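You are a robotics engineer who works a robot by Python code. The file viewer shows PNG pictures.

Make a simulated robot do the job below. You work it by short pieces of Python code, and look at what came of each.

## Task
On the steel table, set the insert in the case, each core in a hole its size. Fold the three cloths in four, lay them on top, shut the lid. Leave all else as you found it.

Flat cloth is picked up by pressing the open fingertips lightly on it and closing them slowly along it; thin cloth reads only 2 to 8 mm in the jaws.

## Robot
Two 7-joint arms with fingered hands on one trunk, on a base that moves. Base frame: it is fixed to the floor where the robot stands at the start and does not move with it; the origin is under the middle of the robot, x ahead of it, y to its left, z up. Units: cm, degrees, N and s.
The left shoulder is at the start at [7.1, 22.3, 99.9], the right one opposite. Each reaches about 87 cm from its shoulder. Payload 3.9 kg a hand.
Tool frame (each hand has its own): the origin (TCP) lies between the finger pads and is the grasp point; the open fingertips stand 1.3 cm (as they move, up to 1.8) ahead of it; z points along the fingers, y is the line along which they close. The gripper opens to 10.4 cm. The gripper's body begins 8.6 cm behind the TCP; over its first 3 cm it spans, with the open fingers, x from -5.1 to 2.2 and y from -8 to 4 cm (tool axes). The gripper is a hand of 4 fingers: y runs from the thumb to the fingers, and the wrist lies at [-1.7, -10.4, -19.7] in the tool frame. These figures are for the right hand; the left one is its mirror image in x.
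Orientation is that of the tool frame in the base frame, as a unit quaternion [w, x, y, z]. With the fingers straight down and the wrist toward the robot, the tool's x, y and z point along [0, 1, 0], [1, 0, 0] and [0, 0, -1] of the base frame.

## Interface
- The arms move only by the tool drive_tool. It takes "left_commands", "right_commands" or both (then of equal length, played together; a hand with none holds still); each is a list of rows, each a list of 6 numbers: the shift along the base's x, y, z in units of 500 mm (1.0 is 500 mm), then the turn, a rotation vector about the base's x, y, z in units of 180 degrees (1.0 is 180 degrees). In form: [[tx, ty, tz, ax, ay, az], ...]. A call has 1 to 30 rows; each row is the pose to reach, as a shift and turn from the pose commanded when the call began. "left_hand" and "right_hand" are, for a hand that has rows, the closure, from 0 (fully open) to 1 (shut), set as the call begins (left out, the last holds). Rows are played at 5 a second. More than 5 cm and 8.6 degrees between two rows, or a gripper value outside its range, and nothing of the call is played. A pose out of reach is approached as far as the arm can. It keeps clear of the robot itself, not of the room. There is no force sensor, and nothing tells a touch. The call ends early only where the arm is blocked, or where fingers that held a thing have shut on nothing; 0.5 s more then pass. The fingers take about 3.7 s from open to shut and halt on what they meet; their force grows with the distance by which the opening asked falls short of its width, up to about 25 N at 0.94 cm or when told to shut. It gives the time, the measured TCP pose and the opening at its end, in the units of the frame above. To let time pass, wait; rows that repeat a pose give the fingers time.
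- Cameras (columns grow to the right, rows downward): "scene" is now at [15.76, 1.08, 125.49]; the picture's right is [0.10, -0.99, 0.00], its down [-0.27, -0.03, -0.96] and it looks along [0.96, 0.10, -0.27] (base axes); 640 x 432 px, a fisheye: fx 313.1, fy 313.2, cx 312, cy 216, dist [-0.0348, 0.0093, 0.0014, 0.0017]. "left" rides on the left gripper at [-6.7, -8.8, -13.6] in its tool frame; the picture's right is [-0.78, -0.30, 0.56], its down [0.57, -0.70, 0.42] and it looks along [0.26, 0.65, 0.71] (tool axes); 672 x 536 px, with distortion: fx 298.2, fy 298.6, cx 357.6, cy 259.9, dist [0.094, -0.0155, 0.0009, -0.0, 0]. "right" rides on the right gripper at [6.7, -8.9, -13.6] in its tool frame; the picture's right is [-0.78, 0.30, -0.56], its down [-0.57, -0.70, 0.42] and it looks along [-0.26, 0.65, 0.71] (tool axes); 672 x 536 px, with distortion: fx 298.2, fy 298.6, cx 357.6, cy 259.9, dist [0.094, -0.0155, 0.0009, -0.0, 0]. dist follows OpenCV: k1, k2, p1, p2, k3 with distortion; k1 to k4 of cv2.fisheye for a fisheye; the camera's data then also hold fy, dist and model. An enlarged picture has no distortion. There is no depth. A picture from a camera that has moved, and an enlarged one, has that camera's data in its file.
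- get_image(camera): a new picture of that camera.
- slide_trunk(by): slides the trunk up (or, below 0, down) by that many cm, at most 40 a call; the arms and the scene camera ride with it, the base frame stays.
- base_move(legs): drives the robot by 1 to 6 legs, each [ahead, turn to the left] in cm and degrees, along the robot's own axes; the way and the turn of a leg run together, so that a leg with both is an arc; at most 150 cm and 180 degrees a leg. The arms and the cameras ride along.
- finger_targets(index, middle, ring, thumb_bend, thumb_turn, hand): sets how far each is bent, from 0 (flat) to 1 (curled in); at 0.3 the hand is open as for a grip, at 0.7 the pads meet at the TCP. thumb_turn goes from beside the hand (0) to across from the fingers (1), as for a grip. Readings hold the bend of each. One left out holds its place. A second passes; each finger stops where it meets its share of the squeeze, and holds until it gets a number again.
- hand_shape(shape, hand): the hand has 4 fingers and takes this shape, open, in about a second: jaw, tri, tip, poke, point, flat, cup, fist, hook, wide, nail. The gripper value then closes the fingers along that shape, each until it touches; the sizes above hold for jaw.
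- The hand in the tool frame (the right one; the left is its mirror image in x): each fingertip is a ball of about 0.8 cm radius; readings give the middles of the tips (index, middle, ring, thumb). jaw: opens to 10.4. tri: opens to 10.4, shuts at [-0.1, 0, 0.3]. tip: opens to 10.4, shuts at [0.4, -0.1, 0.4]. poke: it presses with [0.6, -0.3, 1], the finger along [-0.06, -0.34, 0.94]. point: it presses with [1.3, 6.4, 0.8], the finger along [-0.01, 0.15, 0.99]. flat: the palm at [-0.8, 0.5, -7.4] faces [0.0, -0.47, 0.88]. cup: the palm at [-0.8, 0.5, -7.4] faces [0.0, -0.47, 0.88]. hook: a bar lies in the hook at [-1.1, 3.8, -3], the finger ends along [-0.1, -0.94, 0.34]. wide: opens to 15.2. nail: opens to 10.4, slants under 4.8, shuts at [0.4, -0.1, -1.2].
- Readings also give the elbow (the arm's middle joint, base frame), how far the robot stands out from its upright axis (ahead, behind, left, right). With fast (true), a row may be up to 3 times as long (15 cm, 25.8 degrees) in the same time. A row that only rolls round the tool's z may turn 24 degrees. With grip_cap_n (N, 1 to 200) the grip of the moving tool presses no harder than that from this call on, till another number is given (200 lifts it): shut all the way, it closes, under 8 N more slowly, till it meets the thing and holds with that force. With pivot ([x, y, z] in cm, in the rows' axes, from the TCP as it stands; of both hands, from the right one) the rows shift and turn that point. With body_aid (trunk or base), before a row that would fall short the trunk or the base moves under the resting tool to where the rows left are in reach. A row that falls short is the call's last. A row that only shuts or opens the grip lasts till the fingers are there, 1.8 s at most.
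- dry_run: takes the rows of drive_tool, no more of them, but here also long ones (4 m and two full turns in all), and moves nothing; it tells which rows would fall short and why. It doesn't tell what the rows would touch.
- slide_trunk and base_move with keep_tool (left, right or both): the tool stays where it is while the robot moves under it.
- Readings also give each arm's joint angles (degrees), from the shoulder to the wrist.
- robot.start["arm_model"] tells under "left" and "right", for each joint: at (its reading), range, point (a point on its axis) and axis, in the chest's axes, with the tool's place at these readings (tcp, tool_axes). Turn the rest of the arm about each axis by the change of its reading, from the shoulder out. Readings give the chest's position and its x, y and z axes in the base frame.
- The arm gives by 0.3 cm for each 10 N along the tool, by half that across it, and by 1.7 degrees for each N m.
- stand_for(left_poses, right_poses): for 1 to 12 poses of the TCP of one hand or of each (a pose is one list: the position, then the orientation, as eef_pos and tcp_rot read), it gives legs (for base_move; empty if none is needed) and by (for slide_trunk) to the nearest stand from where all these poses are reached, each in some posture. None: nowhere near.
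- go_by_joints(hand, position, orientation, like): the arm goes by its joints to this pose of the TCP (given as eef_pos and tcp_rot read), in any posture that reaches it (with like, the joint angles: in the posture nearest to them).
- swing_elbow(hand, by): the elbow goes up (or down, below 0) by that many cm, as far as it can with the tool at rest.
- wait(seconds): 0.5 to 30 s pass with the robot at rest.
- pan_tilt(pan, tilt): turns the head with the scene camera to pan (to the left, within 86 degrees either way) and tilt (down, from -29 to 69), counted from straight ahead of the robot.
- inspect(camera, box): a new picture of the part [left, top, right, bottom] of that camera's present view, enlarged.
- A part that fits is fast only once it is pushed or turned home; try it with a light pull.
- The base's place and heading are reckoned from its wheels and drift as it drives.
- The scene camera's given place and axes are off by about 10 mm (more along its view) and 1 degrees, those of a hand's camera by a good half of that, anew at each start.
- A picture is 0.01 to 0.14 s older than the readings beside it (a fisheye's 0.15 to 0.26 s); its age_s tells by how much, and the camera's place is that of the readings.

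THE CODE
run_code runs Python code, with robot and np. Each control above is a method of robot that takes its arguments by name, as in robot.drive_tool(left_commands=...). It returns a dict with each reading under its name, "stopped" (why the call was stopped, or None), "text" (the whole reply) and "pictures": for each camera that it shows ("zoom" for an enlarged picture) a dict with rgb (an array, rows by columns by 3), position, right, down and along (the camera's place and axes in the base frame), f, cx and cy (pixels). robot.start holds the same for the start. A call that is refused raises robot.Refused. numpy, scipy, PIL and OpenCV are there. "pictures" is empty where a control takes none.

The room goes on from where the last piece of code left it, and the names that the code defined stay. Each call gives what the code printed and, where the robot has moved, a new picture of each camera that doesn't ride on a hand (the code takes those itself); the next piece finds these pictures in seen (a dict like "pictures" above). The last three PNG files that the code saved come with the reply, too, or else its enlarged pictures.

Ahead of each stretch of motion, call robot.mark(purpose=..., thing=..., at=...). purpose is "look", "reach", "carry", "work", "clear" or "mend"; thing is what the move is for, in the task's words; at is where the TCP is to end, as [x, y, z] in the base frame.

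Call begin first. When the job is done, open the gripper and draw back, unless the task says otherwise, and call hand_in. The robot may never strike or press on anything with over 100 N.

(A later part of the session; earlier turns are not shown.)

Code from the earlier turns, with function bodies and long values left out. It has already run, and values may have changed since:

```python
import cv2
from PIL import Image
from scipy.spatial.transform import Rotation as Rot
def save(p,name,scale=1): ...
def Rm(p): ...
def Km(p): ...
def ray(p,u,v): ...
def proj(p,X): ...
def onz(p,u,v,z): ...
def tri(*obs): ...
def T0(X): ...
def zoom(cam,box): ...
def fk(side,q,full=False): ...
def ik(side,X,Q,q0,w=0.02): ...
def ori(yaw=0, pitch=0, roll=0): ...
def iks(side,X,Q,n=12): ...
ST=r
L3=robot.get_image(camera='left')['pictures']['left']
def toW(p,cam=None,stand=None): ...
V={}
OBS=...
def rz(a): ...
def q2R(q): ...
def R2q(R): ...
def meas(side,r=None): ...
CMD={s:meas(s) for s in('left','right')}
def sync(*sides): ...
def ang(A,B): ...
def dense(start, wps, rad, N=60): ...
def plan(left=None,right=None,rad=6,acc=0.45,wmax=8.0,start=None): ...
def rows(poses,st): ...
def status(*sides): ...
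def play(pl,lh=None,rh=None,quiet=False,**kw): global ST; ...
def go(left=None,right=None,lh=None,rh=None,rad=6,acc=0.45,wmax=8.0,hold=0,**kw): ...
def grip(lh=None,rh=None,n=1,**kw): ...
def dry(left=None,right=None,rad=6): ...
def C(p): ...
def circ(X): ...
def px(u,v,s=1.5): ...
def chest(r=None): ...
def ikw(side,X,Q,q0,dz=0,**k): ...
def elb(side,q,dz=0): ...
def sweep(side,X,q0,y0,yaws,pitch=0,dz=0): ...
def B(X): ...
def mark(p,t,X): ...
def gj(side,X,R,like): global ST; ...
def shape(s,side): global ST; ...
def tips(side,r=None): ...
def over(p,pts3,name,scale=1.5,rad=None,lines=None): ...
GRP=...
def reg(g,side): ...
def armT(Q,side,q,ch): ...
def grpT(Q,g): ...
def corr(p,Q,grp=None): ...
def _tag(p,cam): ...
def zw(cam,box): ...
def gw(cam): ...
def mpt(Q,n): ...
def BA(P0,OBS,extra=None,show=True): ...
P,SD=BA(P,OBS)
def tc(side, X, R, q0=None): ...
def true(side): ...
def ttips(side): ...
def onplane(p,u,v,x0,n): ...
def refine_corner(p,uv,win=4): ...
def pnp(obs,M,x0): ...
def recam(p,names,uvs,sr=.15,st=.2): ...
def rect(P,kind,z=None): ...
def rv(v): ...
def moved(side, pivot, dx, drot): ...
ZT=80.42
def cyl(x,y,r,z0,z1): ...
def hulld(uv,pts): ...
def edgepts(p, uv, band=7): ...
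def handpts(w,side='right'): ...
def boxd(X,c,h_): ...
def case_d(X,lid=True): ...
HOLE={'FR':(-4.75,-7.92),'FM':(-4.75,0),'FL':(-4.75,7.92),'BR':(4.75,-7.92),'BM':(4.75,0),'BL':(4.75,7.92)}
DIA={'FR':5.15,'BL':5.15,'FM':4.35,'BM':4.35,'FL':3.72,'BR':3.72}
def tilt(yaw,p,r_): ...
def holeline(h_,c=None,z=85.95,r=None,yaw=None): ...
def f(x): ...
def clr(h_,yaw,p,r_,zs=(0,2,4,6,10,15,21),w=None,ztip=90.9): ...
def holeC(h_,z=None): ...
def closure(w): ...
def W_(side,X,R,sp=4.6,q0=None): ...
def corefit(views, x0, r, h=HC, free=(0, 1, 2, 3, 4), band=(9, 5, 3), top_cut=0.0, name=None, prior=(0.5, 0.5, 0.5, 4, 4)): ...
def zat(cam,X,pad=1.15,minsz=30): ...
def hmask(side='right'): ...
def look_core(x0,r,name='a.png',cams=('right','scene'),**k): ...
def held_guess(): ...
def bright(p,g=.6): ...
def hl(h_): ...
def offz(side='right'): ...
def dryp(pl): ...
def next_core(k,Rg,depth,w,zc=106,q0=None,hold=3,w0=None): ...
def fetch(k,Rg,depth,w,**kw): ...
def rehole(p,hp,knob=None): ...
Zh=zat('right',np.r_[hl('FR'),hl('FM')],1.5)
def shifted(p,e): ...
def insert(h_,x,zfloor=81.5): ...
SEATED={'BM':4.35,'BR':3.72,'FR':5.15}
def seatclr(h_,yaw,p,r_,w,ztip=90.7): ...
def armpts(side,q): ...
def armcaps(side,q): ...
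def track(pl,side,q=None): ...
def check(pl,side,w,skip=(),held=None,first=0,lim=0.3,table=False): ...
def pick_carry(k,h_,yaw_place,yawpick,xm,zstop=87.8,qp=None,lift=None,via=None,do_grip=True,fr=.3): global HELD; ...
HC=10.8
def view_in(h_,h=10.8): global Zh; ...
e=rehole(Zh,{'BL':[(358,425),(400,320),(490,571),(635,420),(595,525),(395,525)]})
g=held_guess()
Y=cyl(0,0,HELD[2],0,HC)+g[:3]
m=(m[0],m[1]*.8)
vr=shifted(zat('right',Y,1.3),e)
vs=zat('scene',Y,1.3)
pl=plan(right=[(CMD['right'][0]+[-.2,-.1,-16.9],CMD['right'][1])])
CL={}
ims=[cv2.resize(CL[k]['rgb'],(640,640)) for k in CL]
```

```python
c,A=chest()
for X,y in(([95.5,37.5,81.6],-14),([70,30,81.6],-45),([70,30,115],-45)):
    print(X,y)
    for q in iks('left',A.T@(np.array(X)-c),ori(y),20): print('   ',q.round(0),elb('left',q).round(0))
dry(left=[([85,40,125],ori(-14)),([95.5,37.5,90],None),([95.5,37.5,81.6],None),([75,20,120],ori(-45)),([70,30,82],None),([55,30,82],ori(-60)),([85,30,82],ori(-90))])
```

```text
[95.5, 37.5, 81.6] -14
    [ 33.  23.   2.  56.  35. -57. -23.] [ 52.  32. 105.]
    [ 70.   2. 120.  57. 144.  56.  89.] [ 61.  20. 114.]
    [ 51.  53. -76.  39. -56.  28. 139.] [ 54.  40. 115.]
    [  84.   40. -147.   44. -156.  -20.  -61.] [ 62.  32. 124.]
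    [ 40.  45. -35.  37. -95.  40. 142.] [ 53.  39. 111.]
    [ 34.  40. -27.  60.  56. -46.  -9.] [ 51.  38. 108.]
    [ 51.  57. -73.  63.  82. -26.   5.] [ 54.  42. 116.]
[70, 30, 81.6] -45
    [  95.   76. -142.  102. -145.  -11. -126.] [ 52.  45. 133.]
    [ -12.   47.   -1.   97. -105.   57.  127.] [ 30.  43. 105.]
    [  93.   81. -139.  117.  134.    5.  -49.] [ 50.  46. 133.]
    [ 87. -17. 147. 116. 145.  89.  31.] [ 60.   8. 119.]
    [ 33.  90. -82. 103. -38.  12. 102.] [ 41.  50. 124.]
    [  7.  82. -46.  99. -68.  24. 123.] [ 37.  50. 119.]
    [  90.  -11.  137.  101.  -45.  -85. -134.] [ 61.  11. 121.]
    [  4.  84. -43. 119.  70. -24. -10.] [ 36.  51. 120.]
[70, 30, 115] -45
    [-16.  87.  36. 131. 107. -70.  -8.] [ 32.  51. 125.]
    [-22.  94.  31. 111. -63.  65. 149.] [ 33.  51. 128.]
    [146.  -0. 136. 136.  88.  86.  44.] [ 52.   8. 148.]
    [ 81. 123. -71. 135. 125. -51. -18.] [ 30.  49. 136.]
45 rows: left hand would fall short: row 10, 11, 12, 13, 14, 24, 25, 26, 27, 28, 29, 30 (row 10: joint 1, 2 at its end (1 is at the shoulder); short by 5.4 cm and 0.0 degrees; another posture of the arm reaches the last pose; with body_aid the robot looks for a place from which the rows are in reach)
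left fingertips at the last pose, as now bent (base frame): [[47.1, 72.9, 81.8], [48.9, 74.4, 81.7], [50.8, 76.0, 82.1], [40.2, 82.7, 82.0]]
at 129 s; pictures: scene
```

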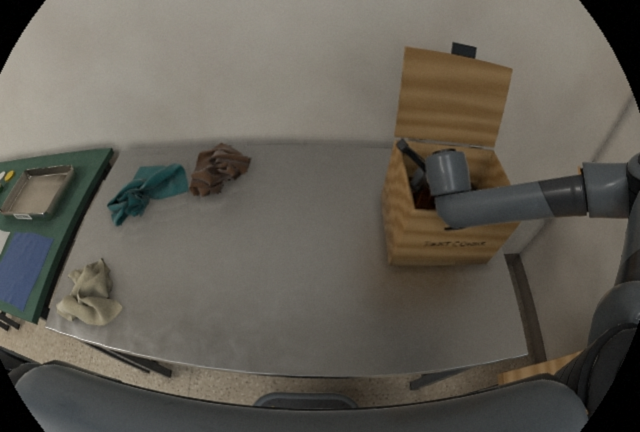

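```python
SEATED['BL']=5.15
xt,Rt=true('right')
wp=[W_('right',xt+[0,0,3.5],Rt,2.5),W_('right',[83,-29,106],Rt),W_('right',[76,-30,112],ori(10,0,10))]
pl=plan(right=wp,rad=[1,4]); check(pl,'right',6.3,lim=0.2); pl['right']=[CMD['right']]*4+pl['right']
if dryp(pl):
    mark('clear','core',[76,-30,112]); play(pl,rh=closure(6.0))
    p=C(gw('right')); tops=[cyl(*holeC(h_)[:2],DIA[h_]/2,92.2,92.2)[:72] for h_ in HOLE]
    over(bright(zat('right',np.concatenate(tops),1.5)),None,'a.png',lines=tops)
    over(bright(zat('scene',np.concatenate(tops),1.5)),None,'b.png',lines=tops)
```

```text
least clearance (0.8, 0, 'case', 6, 119)
17 rows: every row is in reach
rows 17 t 134.0 chest z 124.73
right at [ 75.53 -30.   111.48] off [-0.08 -0.03  0.07] rot off [-0.17 -0.3   0.15] w 6.22 q [ 106  115 -108  135   90  -44   35] elb [ 34. -50. 135.]
at 134 s; pictures: scene, a.png, b.png
```

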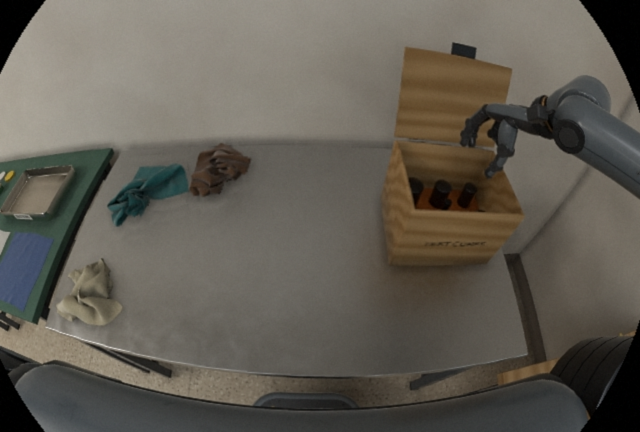

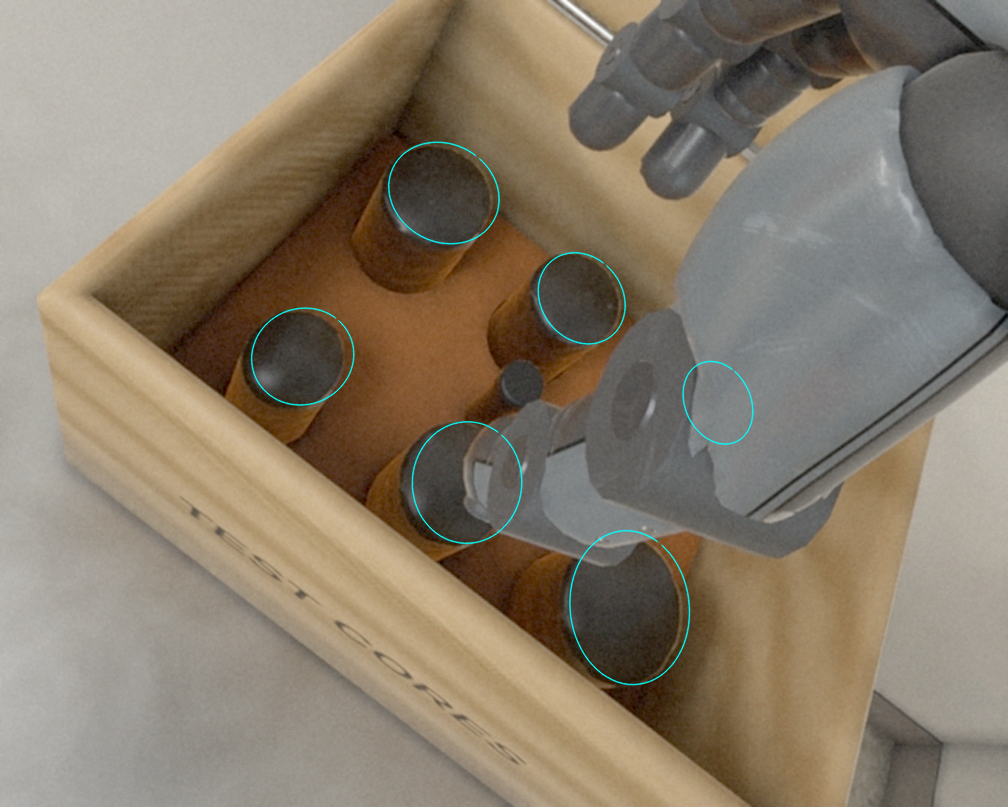

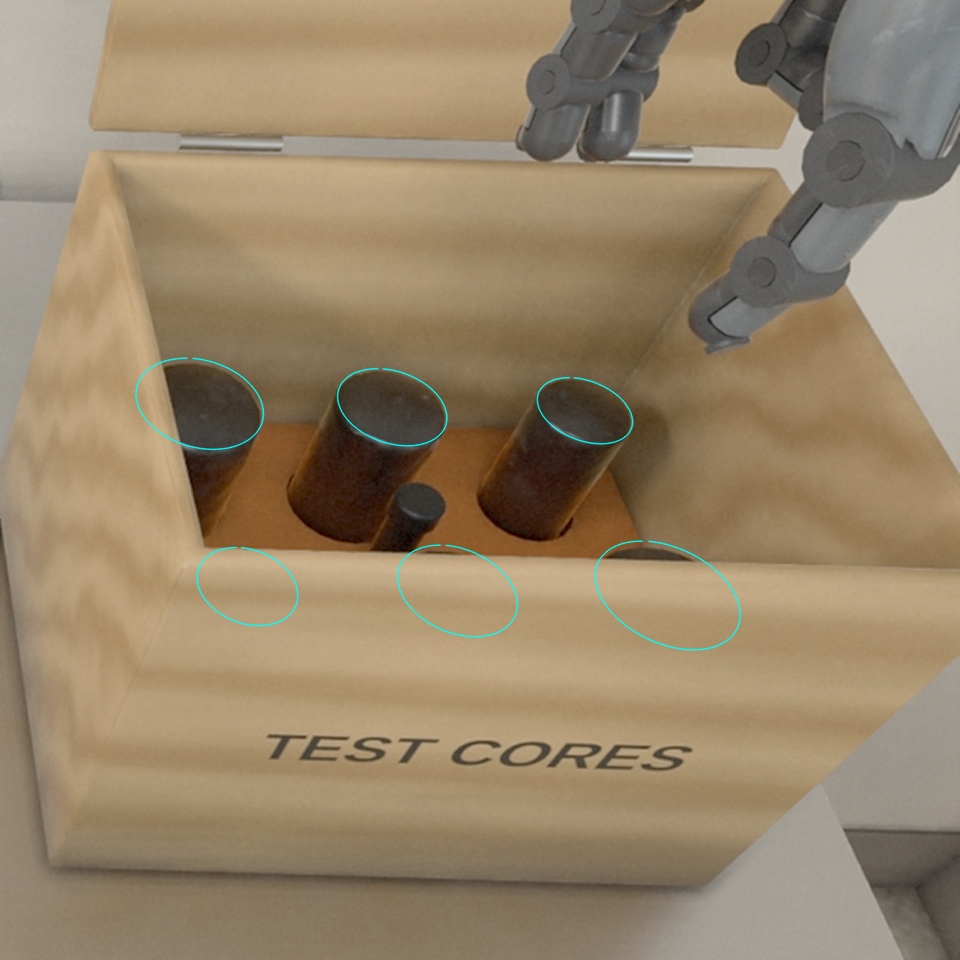

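```python
sync('left')
X=[95.4,37.4,94]; q,e=ikw('left',X,ori(-14),[45,45,-45,65,65,-55,0]); print(q,e)
mark('reach','teal cloth',[95.4,37.4,81.5])
gj('left',X,ori(-14),q); shape('tri','left')
V['l12']=zw('left',[330,200,672,536]); V['l12t']=zw('left',[240,190,440,460]); reg('l12','left'); 
V['s12']=zw('scene',[90,90,240,240])
over(C(V['l12']),[[94.79,33.95,80.6],[106.02,55.85,80.6],[85.31,47.02,80.6],[101.03,18.13,80.6]],'a.png')
over(C(V['l12t']),ttips('left')[[0,1,3]],'b.png',rad=.8); over(C(V['s12']),ttips('left')[[0,1,3]],'c.png',rad=.8)
```

```text
[ 41.59  61.22 -42.    78.43  68.21 -49.48   7.01] 0.00035894537261014895
None 136.8
left at [95.43 37.41 93.96] off [ 0.03  0.01 -0.04] rot off [-0.11 -0.03  0.07] w 10.36 q [ 41  60 -40  78  67 -50   6] elb [ 51.  44. 116.]
[0.3, 0.3, 0.93, 0.3, 0.98] [[-1.23, 5.88, 0.32], [1.09, 6.01, 0.33], [3.1, -0.64, -5.03], [-0.03, -5.97, 0.1]] 10.39
at 138 s; pictures: scene, a.png, b.png, c.png
```

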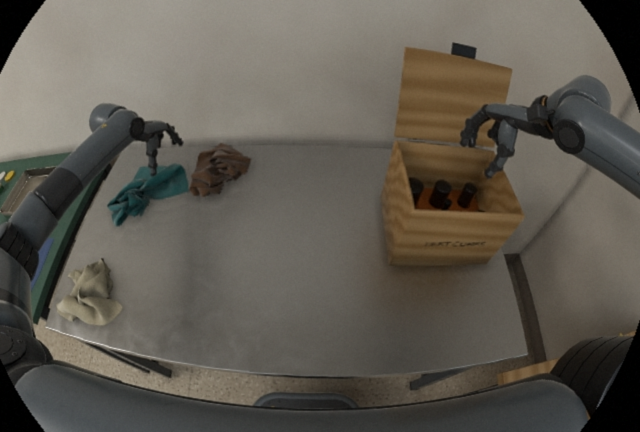

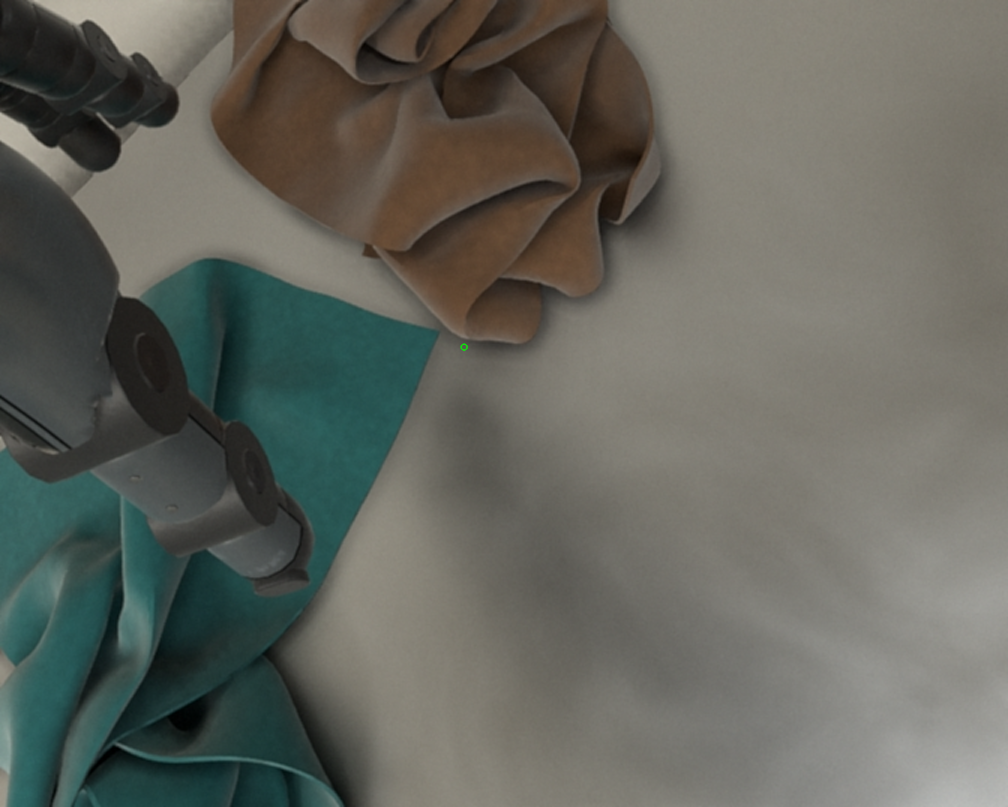

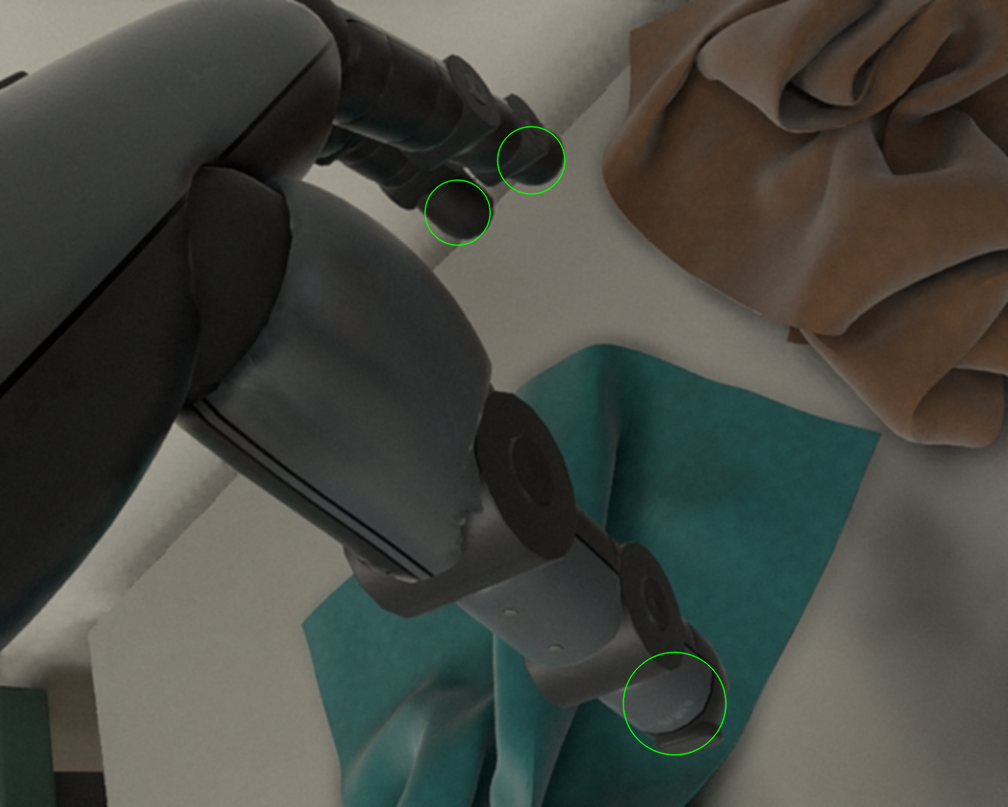

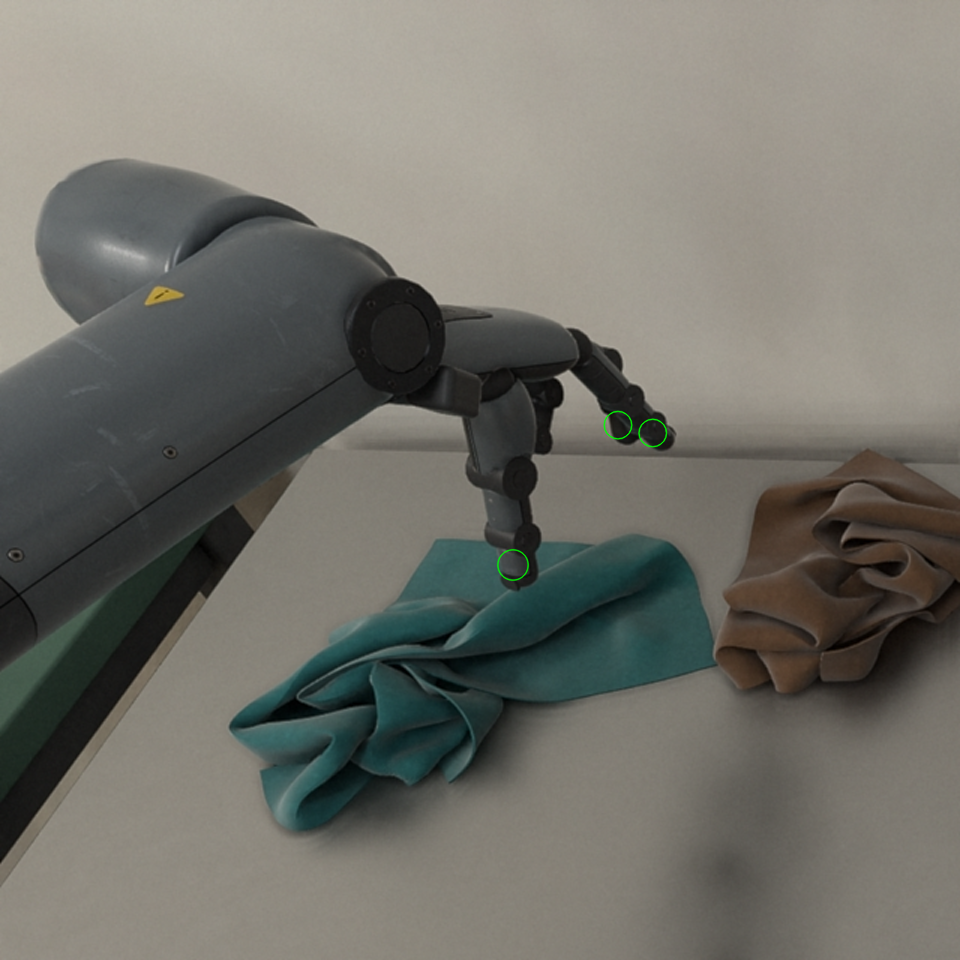

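```python
def rawlike(z,raw,cam):
    q=toW(raw,cam,2); 
    for k in('f','cx','cy','rgb'): q[k]=z[k]
    for k in('fy','dist','model'): q.pop(k,None)
    return q
V['l3_teal']=rawlike(CL['lteal'],L3,'left'); V['l3_brown']=rawlike(CL['lbrown'],L3,'left')
GRP['l3']=('left',[3.3,133.9,39.3,62.4,122.7,-103.0,4.1],GRP['r2'][2])
OBS['s12']=('s2',{'pA':(717,665),'pB':(436,539),'pC':(447,782),'pD':(260,770),'pT':(316,448),'pK':(868,450),'T:l12:0':(662,435),'T:l12:3':(517,571)})
OBS['l12t']=('l12',{'pA':(881,433),'pB':(302,624),'pT':(90,630),'pK':(630,33),'T:l12:0':(533,153),'T:l12:1':(460,208)})
OBS['l12']=('l12',{'pA':(440,331)})
OBS['l3_teal']=('l3',{'pA':(793,175),'pB':(192,265),'pC':(631,567),'pD':(362,698)})
OBS['l3_brown']=('l3',{'pA':(465,706),'pK':(236,189)})
Pold=dict(P)
Pn=dict(P); Pn.update(pA=[94.8,34,80.6],pB=[106,55.9,80.6],pC=[85.3,47,80.6],pD=[86.1,58.3,80.6],pT=[115,70,80.4],pK=[116,28.5,80.6])
def extra(Q): return np.array([(Q['pA'][2]-Q['case'][7]-.12)/.08,(Q['pB'][2]-Q['case'][7]-.12)/.08,(Q['pT'][2]-Q['case'][7])/.08])
Pn,SD=BA(Pn,OBS,extra,show=False)
for k in Pn:
    if k[0] in 'pmdci': print(k,Pn[k],SD[k])
for k in('s12','l12t','l3_teal'):
    g_,d=OBS[k]; print(k,(proj(corr(V[k],Pn,g_),[mpt(Pn,n) for n in d])*1.5+.25-np.array(list(d.values()))).round(1).tolist())
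D,t=grpT(Pn,'l12'); x=meas('left')[0]; print('true-told',D@x+t-x,np.degrees(Rot.from_matrix(D).as_rotvec()))
```

```text
cost 63.14978491061402 309
ins [74.33 -0.65 84.9  -1.44 18.83 24.86] [0.1  0.12 0.19 0.16 0.05 0.07]
case [ 82.86 -33.08 100.25  -1.01  20.72  26.78   0.72  80.26] [0.14 0.17 0.17 0.17 0.07 0.08 0.03 0.21]
m_scene [-0.48  0.07 -0.79  0.96  1.18  0.05] [0.08 0.13 0.12 0.15 0.14 0.13]
m_left [ 0.13 -0.35  0.01 -0.14  0.2  -1.31] [0.23 0.19 0.26 0.09 0.1  0.17]
m_right [ 0.1   0.56 -0.04  0.2   0.24  0.4 ] [0.19 0.19 0.24 0.09 0.09 0.13]
dq_left [-0.06  0.01 -0.08  0.12 -0.07  0.21 -0.03] [0.15 0.14 0.18 0.14 0.18 0.2  0.22]
dq_right [ 0.35  0.05  0.28 -0.27 -0.21  0.43  0.02] [0.15 0.17 0.13 0.19 0.17 0.13 0.22]
pA [95.4  34.05 80.37] [0.18 0.17 0.22]
pB [106.41  56.27  80.36] [0.23 0.21 0.21]
pC [85.59 47.36 80.49] [0.2  0.17 0.25]
pD [86.38 58.79 80.35] [0.22 0.19 0.25]
pT [115.96  68.62  80.26] [0.31 0.29 0.22]
pK [116.96  28.9   79.86] [0.25 0.22 0.27]
s12 [[1.4, -2.6], [-1.3, -0.0], [0.1, -0.2], [-0.2, 0.4], [0.7, -0.0], [-0.3, 0.7], [-3.9, 3.4], [1.2, -0.7]]
l12t [[-0.1, 0.3], [0.5, 0.2], [-0.4, 0.3], [0.7, -1.2], [-0.4, 1.8], [0.2, -1.5]]
l3_teal [[0.3, 0.5], [0.1, -0.9], [-0.0, 0.1], [0.0, -0.3]]
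true-told [-0.08 -0.09 -0.02] [ 0.04 -0.13 -0.19]
at 138 s; pictures: none, as the robot has not moved
```

```python
P=Pn; ZT=80.26
p=C(V['l12']); A_=onz(p,*px(440,331),ZT+.12); e1=onz(p,*px(330,297),ZT+.12)-A_; e2=onz(p,*px(395,440),ZT+.12)-A_
u1,u2=e1/np.linalg.norm(e1),e2/np.linalg.norm(e2); b=(u1+u2)/np.linalg.norm(u1+u2); print(A_,np.degrees(np.arctan2(u1[1],u1[0])),np.degrees(np.arctan2(u2[1],u2[0])))
yaw=np.degrees(np.arctan2(b[1],b[0]))-90; Xp=A_+b*3.7; print(yaw,Xp)
R=ori(yaw,0.8)
go(left=[W_('left',[Xp[0],Xp[1],83],R,2.2),W_('left',[Xp[0],Xp[1],81.35],R,.5)],lh=closure(3.8),rad=0,hold=2)
print(ST['left_fingertips'],ttips('left')[:,2])
def ltip(name,side='left'): 
    p=zw(side,[310,250,520,440] if side=='left' else [230,250,440,440]); save(p,name,1.5); return C(p)
ltip('a.png'); save(zat('scene',Xp+np.array([[-6,-6,0],[6,6,4]])),'b.png',1.5)
```

```text
[95.47 34.03 80.38] 27.62040644549822 112.86230495246299
-19.7586443010194 [96.72 37.51 80.38]
rows 12 t 140.7 chest z 124.78
left at [96.69 37.55 81.57] off [ 0.01 -0.02  0.2 ] rot off [ 0.08  0.28 -0.01] w 3.79 q [ 43  45 -42  52  75 -40 -19] elb [ 54.  38. 112.]
[[-0.85, 2.67, 0.39], [1.1, 2.75, 0.39], [2.98, -0.78, -5.41], [-0.03, -2.77, 0.23]] [81.17 81.17 86.94 81.29]
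at 141 s; pictures: scene, a.png, b.png
```

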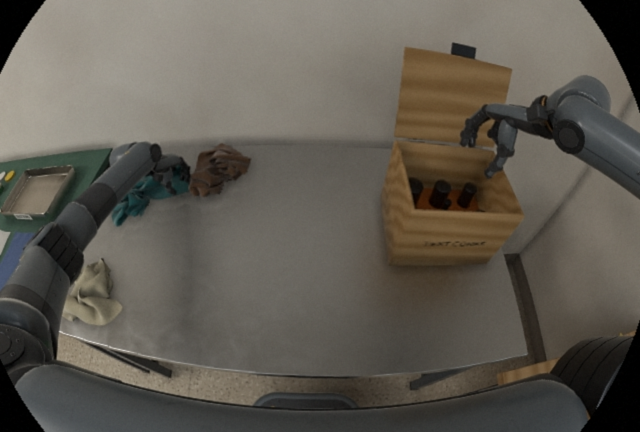

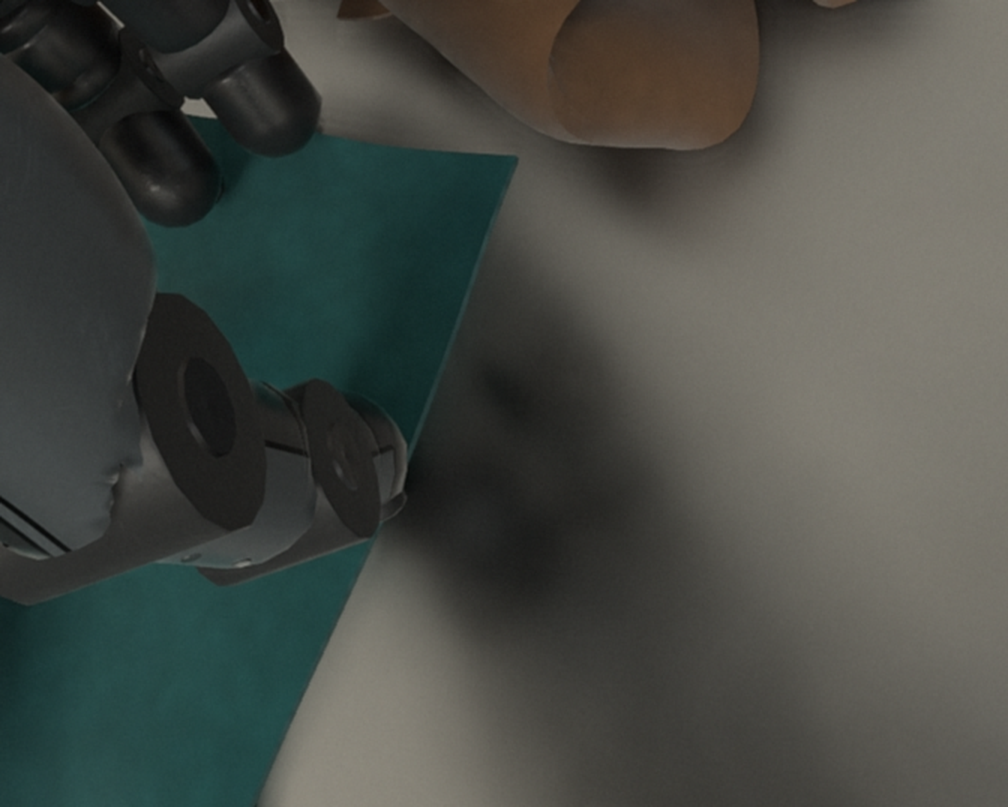

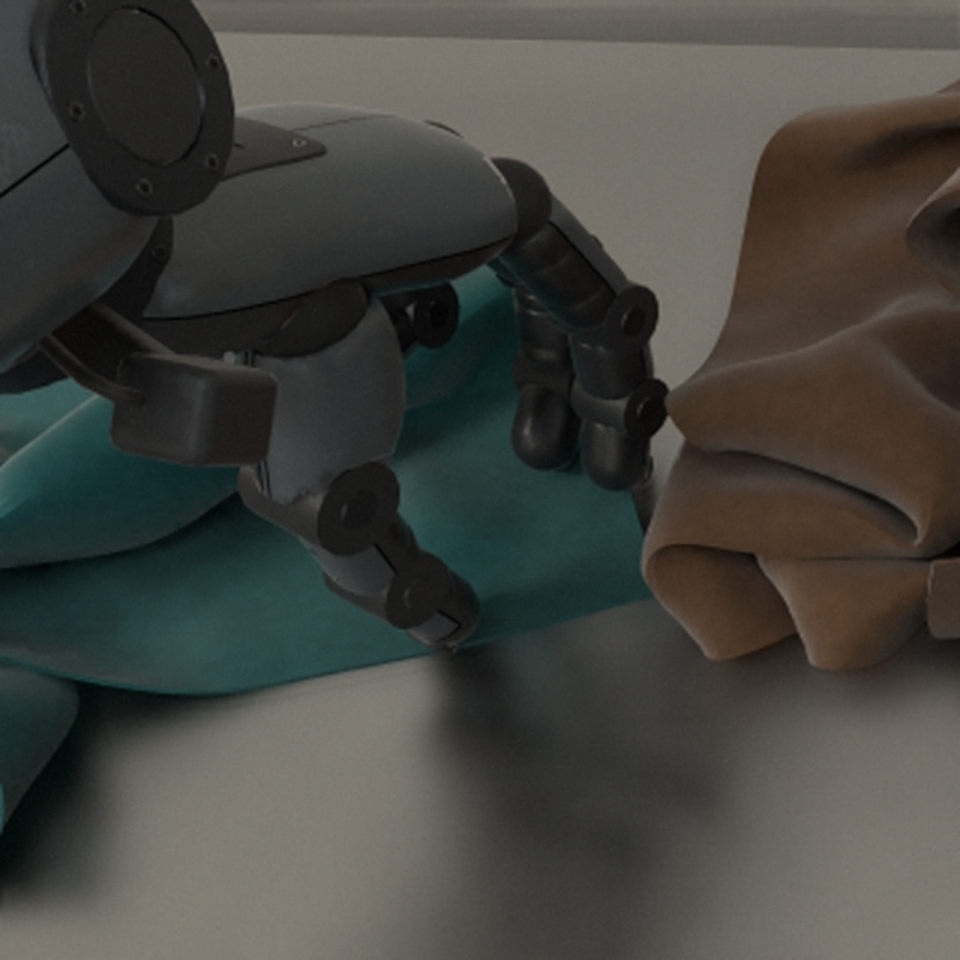

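```python
grip(lh=1.0,n=3)
print(ST['left_fingertips'],ST['left_bend'])
ltip('a.png'); save(zat('scene',Xp+np.array([[-6,-6,0],[6,6,4]])),'b.png',1.5)
```

```text
rows 3 t 143.8 chest z 124.78
left at [96.71 37.54 81.59] off [ 0.03 -0.03  0.22] rot off [-0.05 -0.11 -0.01] w 0.0 q [ 43  45 -42  52  75 -40 -18] elb [ 54.  38. 111.]
[[-0.68, 0.71, 0.48], [1.08, 0.4, 0.54], [2.91, -0.68, -6.2], [0.15, -0.57, 0.42]] [0.68, 0.7, 1.0, 0.7, 1.0]
at 144 s; pictures: scene, a.png, b.png
```

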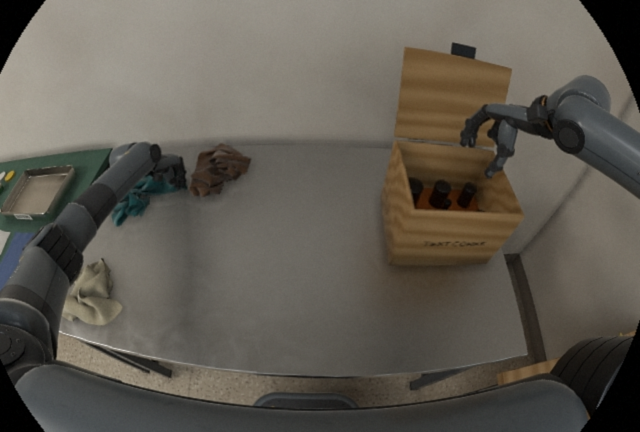

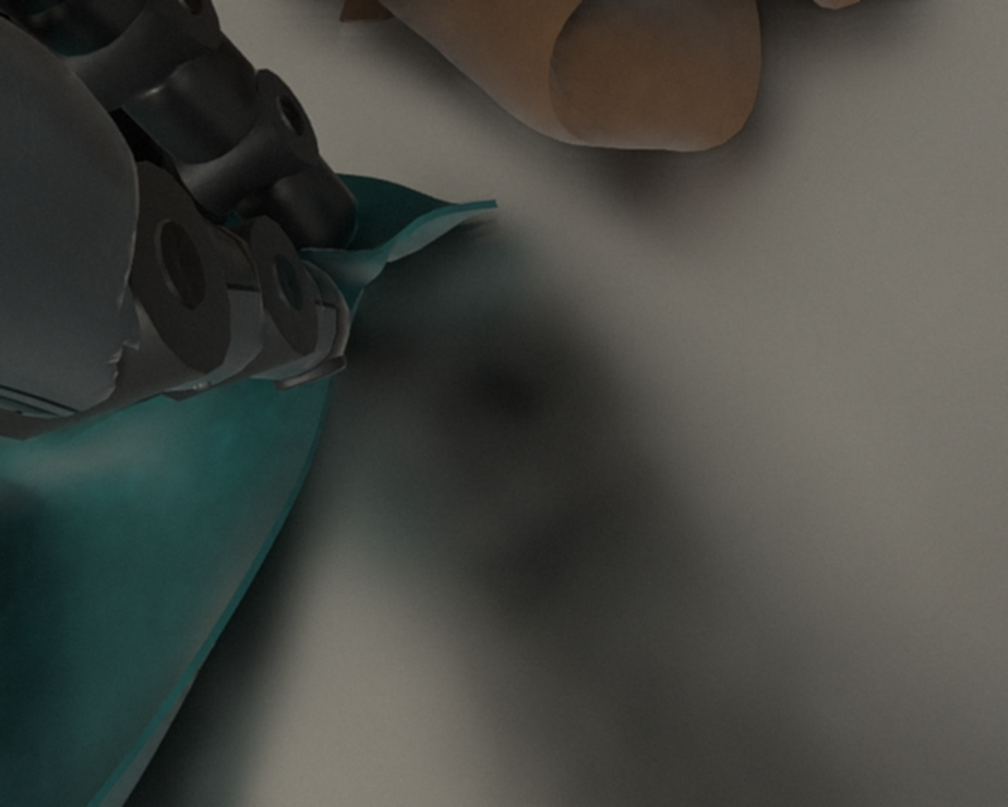

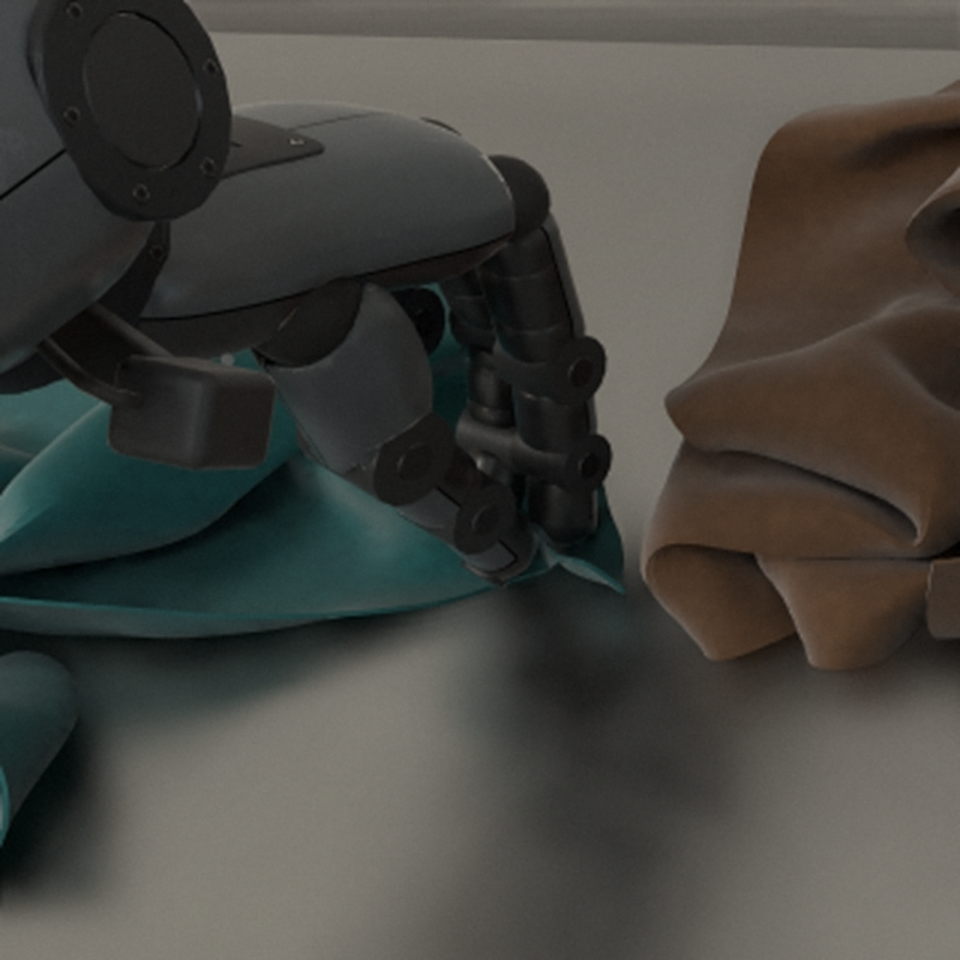

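```python
mark('work','teal cloth',[76,20,121])
pl=plan(left=[([96,38,88],None,2.5),([86,34,108],ori(-30),3.5),([76,20,121],ori(-45),3.5)],
        right=[([73,-27,111.5],ori(15,0,7)),([66,-18,109],ori(30,0,0)),([61,-10,104],ori(45,10,0))],rad=5,acc=.3)
check(pl,'right',6)
if dryp(pl):
    play(pl)
    save(zw('scene',[130,40,400,330]),'a.png',1.5); save(gw('right'),'b.png',1.5)
```

```text
least clearance (8.21, 9, 'case', 21, 119)
18 rows: right hand would fall short: row 7, 8, 9, 10, 11, 12, 13, 14, 15, 16, 17, 18 (row 7: joint 2, 4 at its end (1 is at the shoulder); short by 1.6 cm and 2.0 degrees; another posture of the arm reaches the last pose; with body_aid the robot looks for a place from which the rows are in reach)
at 144 s; pictures: scene
```

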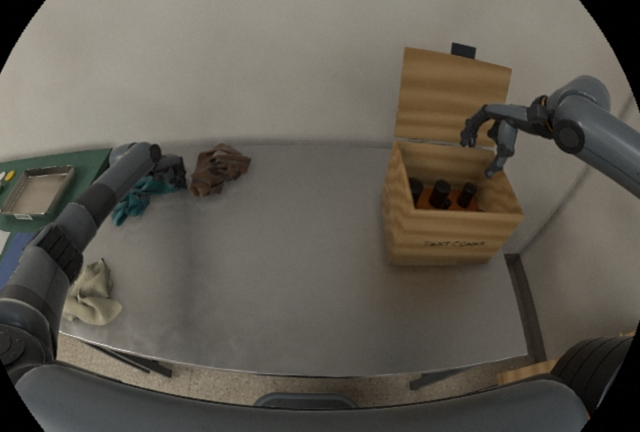

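```python
pl=plan(left=[([96,38,88],None,2.5),([88,34,108],ori(-30),3.5),([80,20,121],ori(-45),3.5)],
        right=[([76,-26,111],ori(20,0,7)),([75,-14,107],ori(40,0,0)),([70,-4,100],ori(55,10,0))],rad=5,acc=.3)
check(pl,'right',6)
if dryp(pl):
    play(pl)
    save(zw('scene',[130,40,400,330]),'a.png',1.5); save(gw('right'),'b.png',1.5)
```

```text
least clearance (6.15, 10, 'case', 63, 119)
18 rows: every row is in reach
rows 18 t 147.8 chest z 124.84
left at [ 79.96  19.95 120.96] off [-0.04 -0.05 -0.04] rot off [ 0.   -0.11 -0.13] w 0.0 q [ 52  78 -23 118  96 -77   8] elb [ 48.  48. 126.]
right at [ 69.98  -4.03 100.08] off [-0.02 -0.03  0.08] rot off [-0.2  -0.24  0.19] w 6.22 q [  81   79 -105  140   27  -24   60] elb [ 50. -46. 131.]
at 148 s; pictures: scene, a.png, b.png
```

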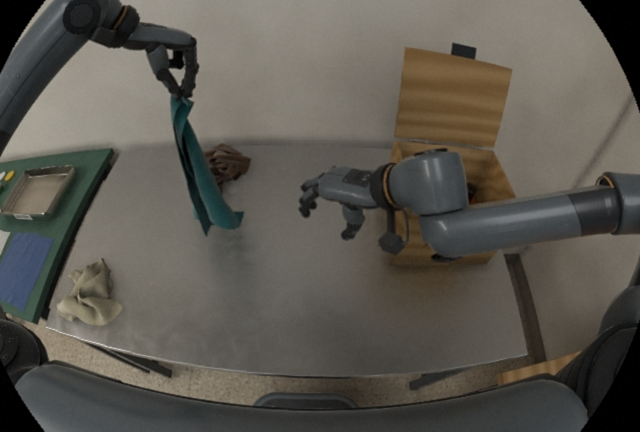

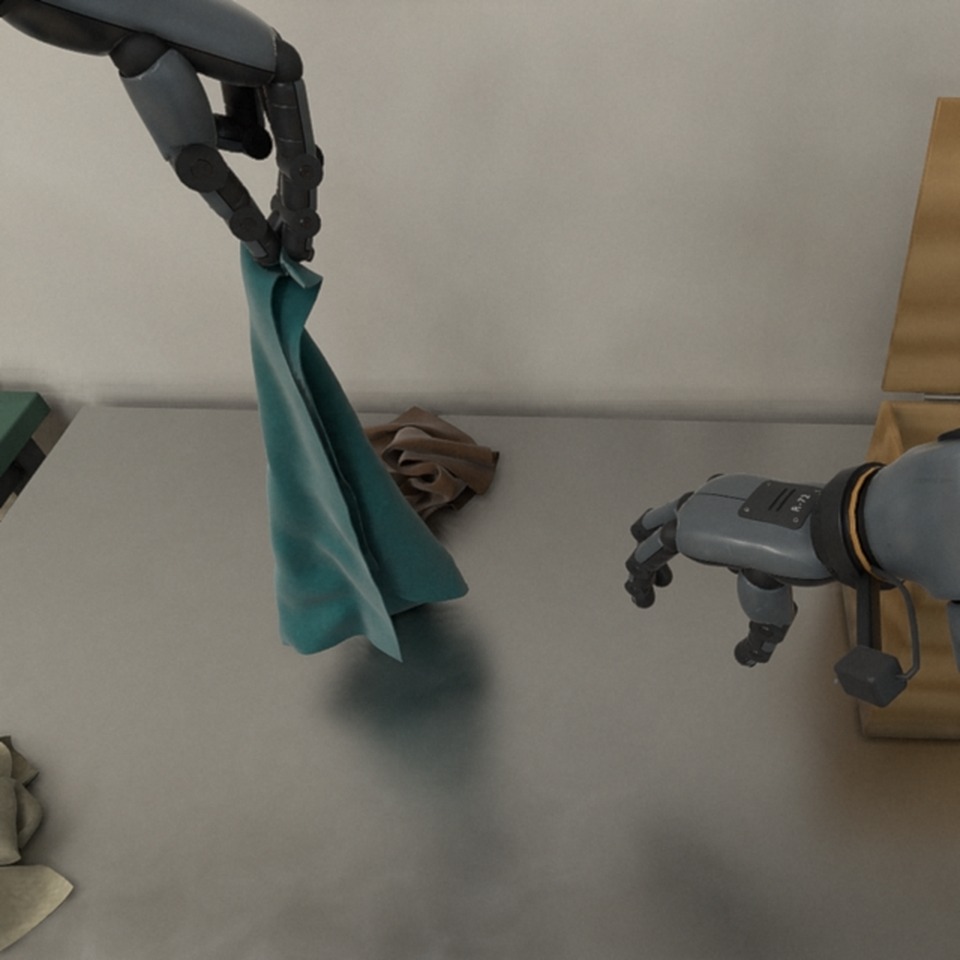

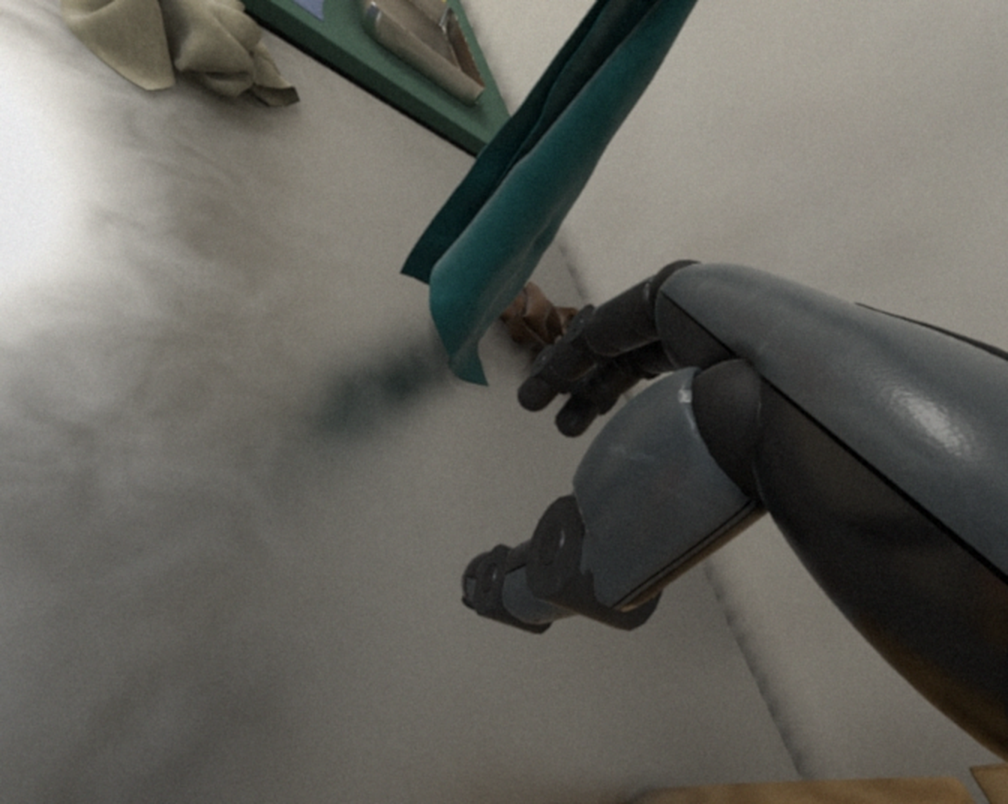

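```python
a=C(zw('scene',[165,150,275,260])); b=C(zw('right',[230,90,410,270])); c_=C(gw('left'))
save(bright(a,.75),'a.png',1.5); save(bright(b,.75),'b.png',1.5); save(bright(c_,.75),'c.png',1.5)
```

```text
at 151 s; pictures: a.png, b.png, c.png
```

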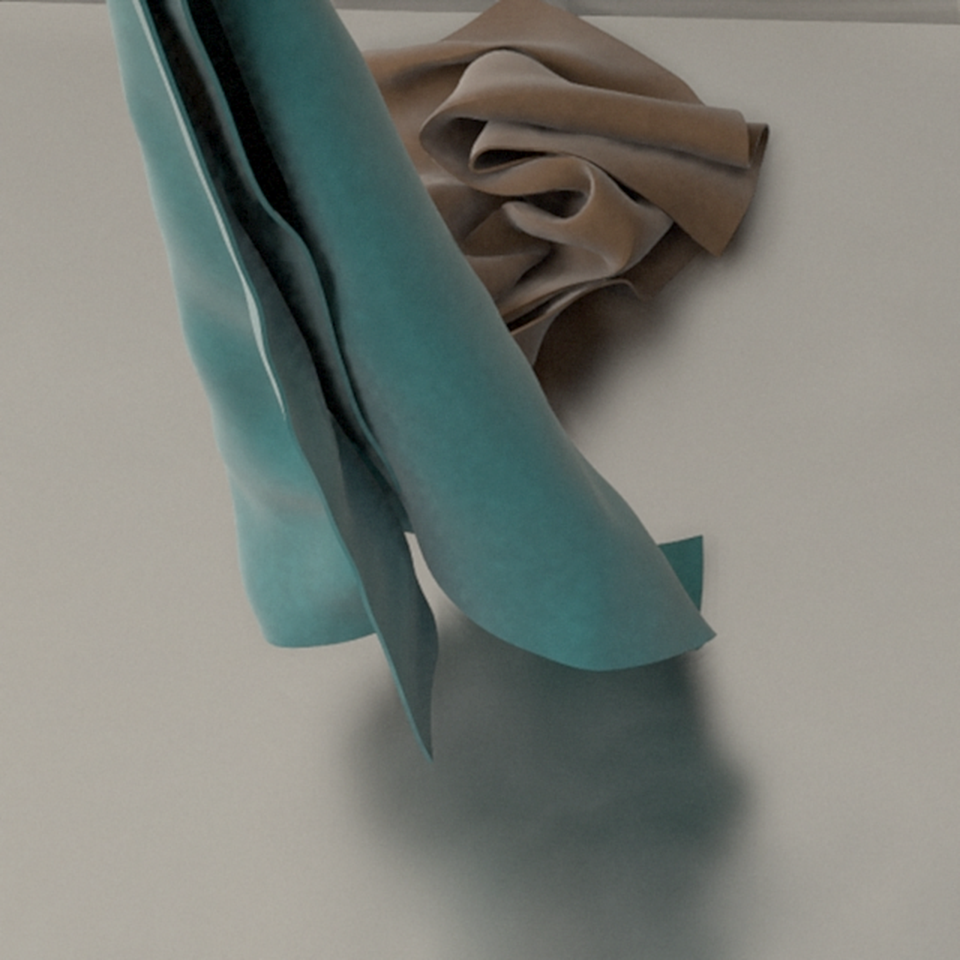

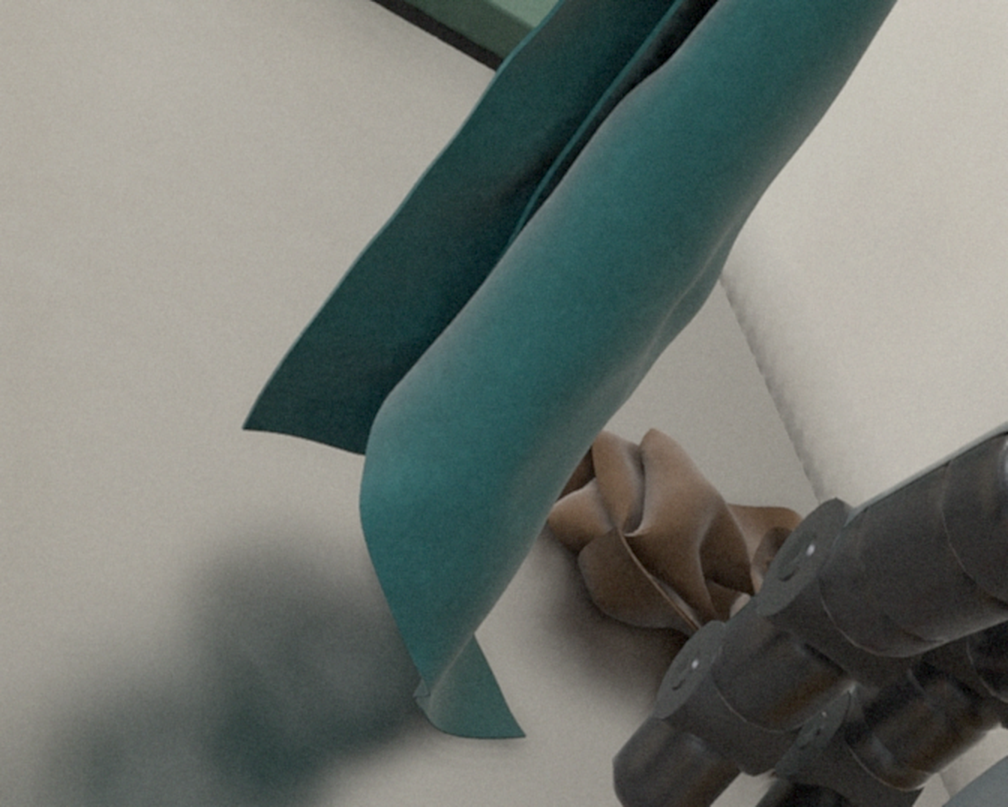

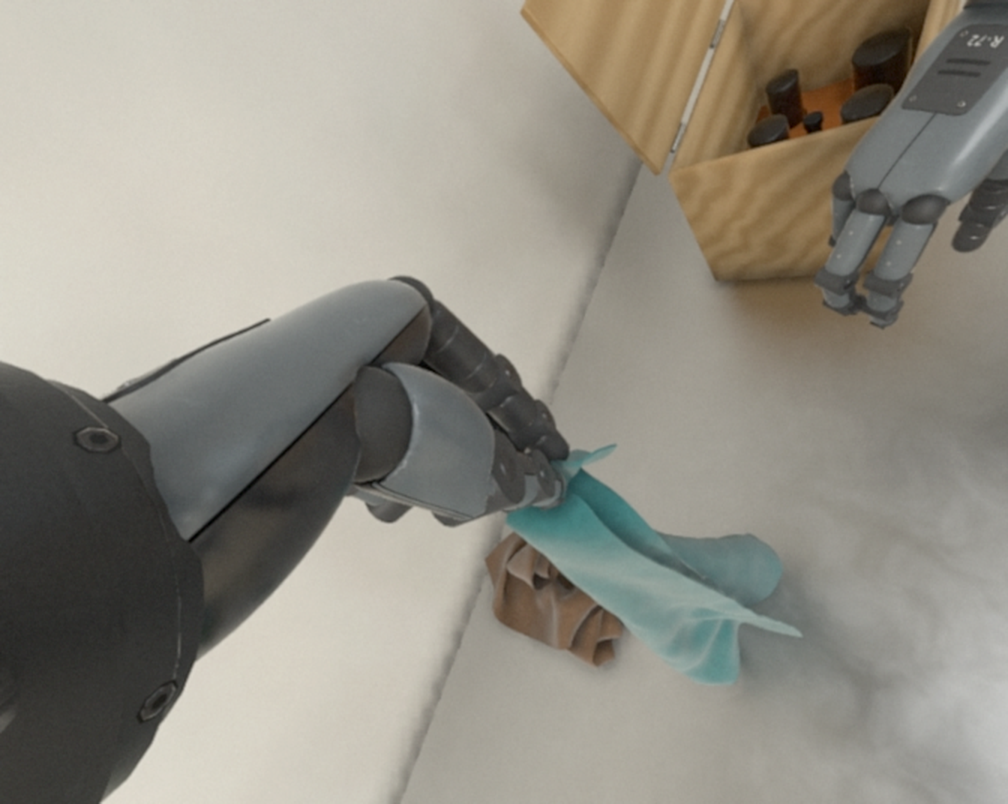

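```python
print('C',tri((a,*px(432,760)),(b,*px(243,429)),(c_,*px(802,635))))
print('D',tri((a,*px(702,535)),(b,*px(525,737))))
print(true('left')[0])
for i in range(4):
    r=robot.inspect(camera='scene',box=[165,150,275,260]); z=r['pictures']['zoom']['rgb'].astype(int)
    m=(z[...,1]-z[...,0]>15); ys,xs=np.nonzero(m); j=ys.argmax(); print(r.get('t'),xs[j]*1.5,ys[j]*1.5,xs.max()*1.5,xs.mean())
```

```text
C (array([75.38, 22.09, 86.01]), [0.17, 0.06, 0.12])
D (array([88.29, 17.08, 80.27]), [0.01, 0.01])
[ 79.96  19.87 120.89]
None 421.5 762.0 705.0 253.0475649275852
None 421.5 762.0 705.0 253.02449543396517
None 421.5 762.0 706.5 252.99125203351852
None 421.5 762.0 706.5 252.95122250702192
at 151 s; pictures: 287_zoom.png, 288_zoom.png, 289_zoom.png
```

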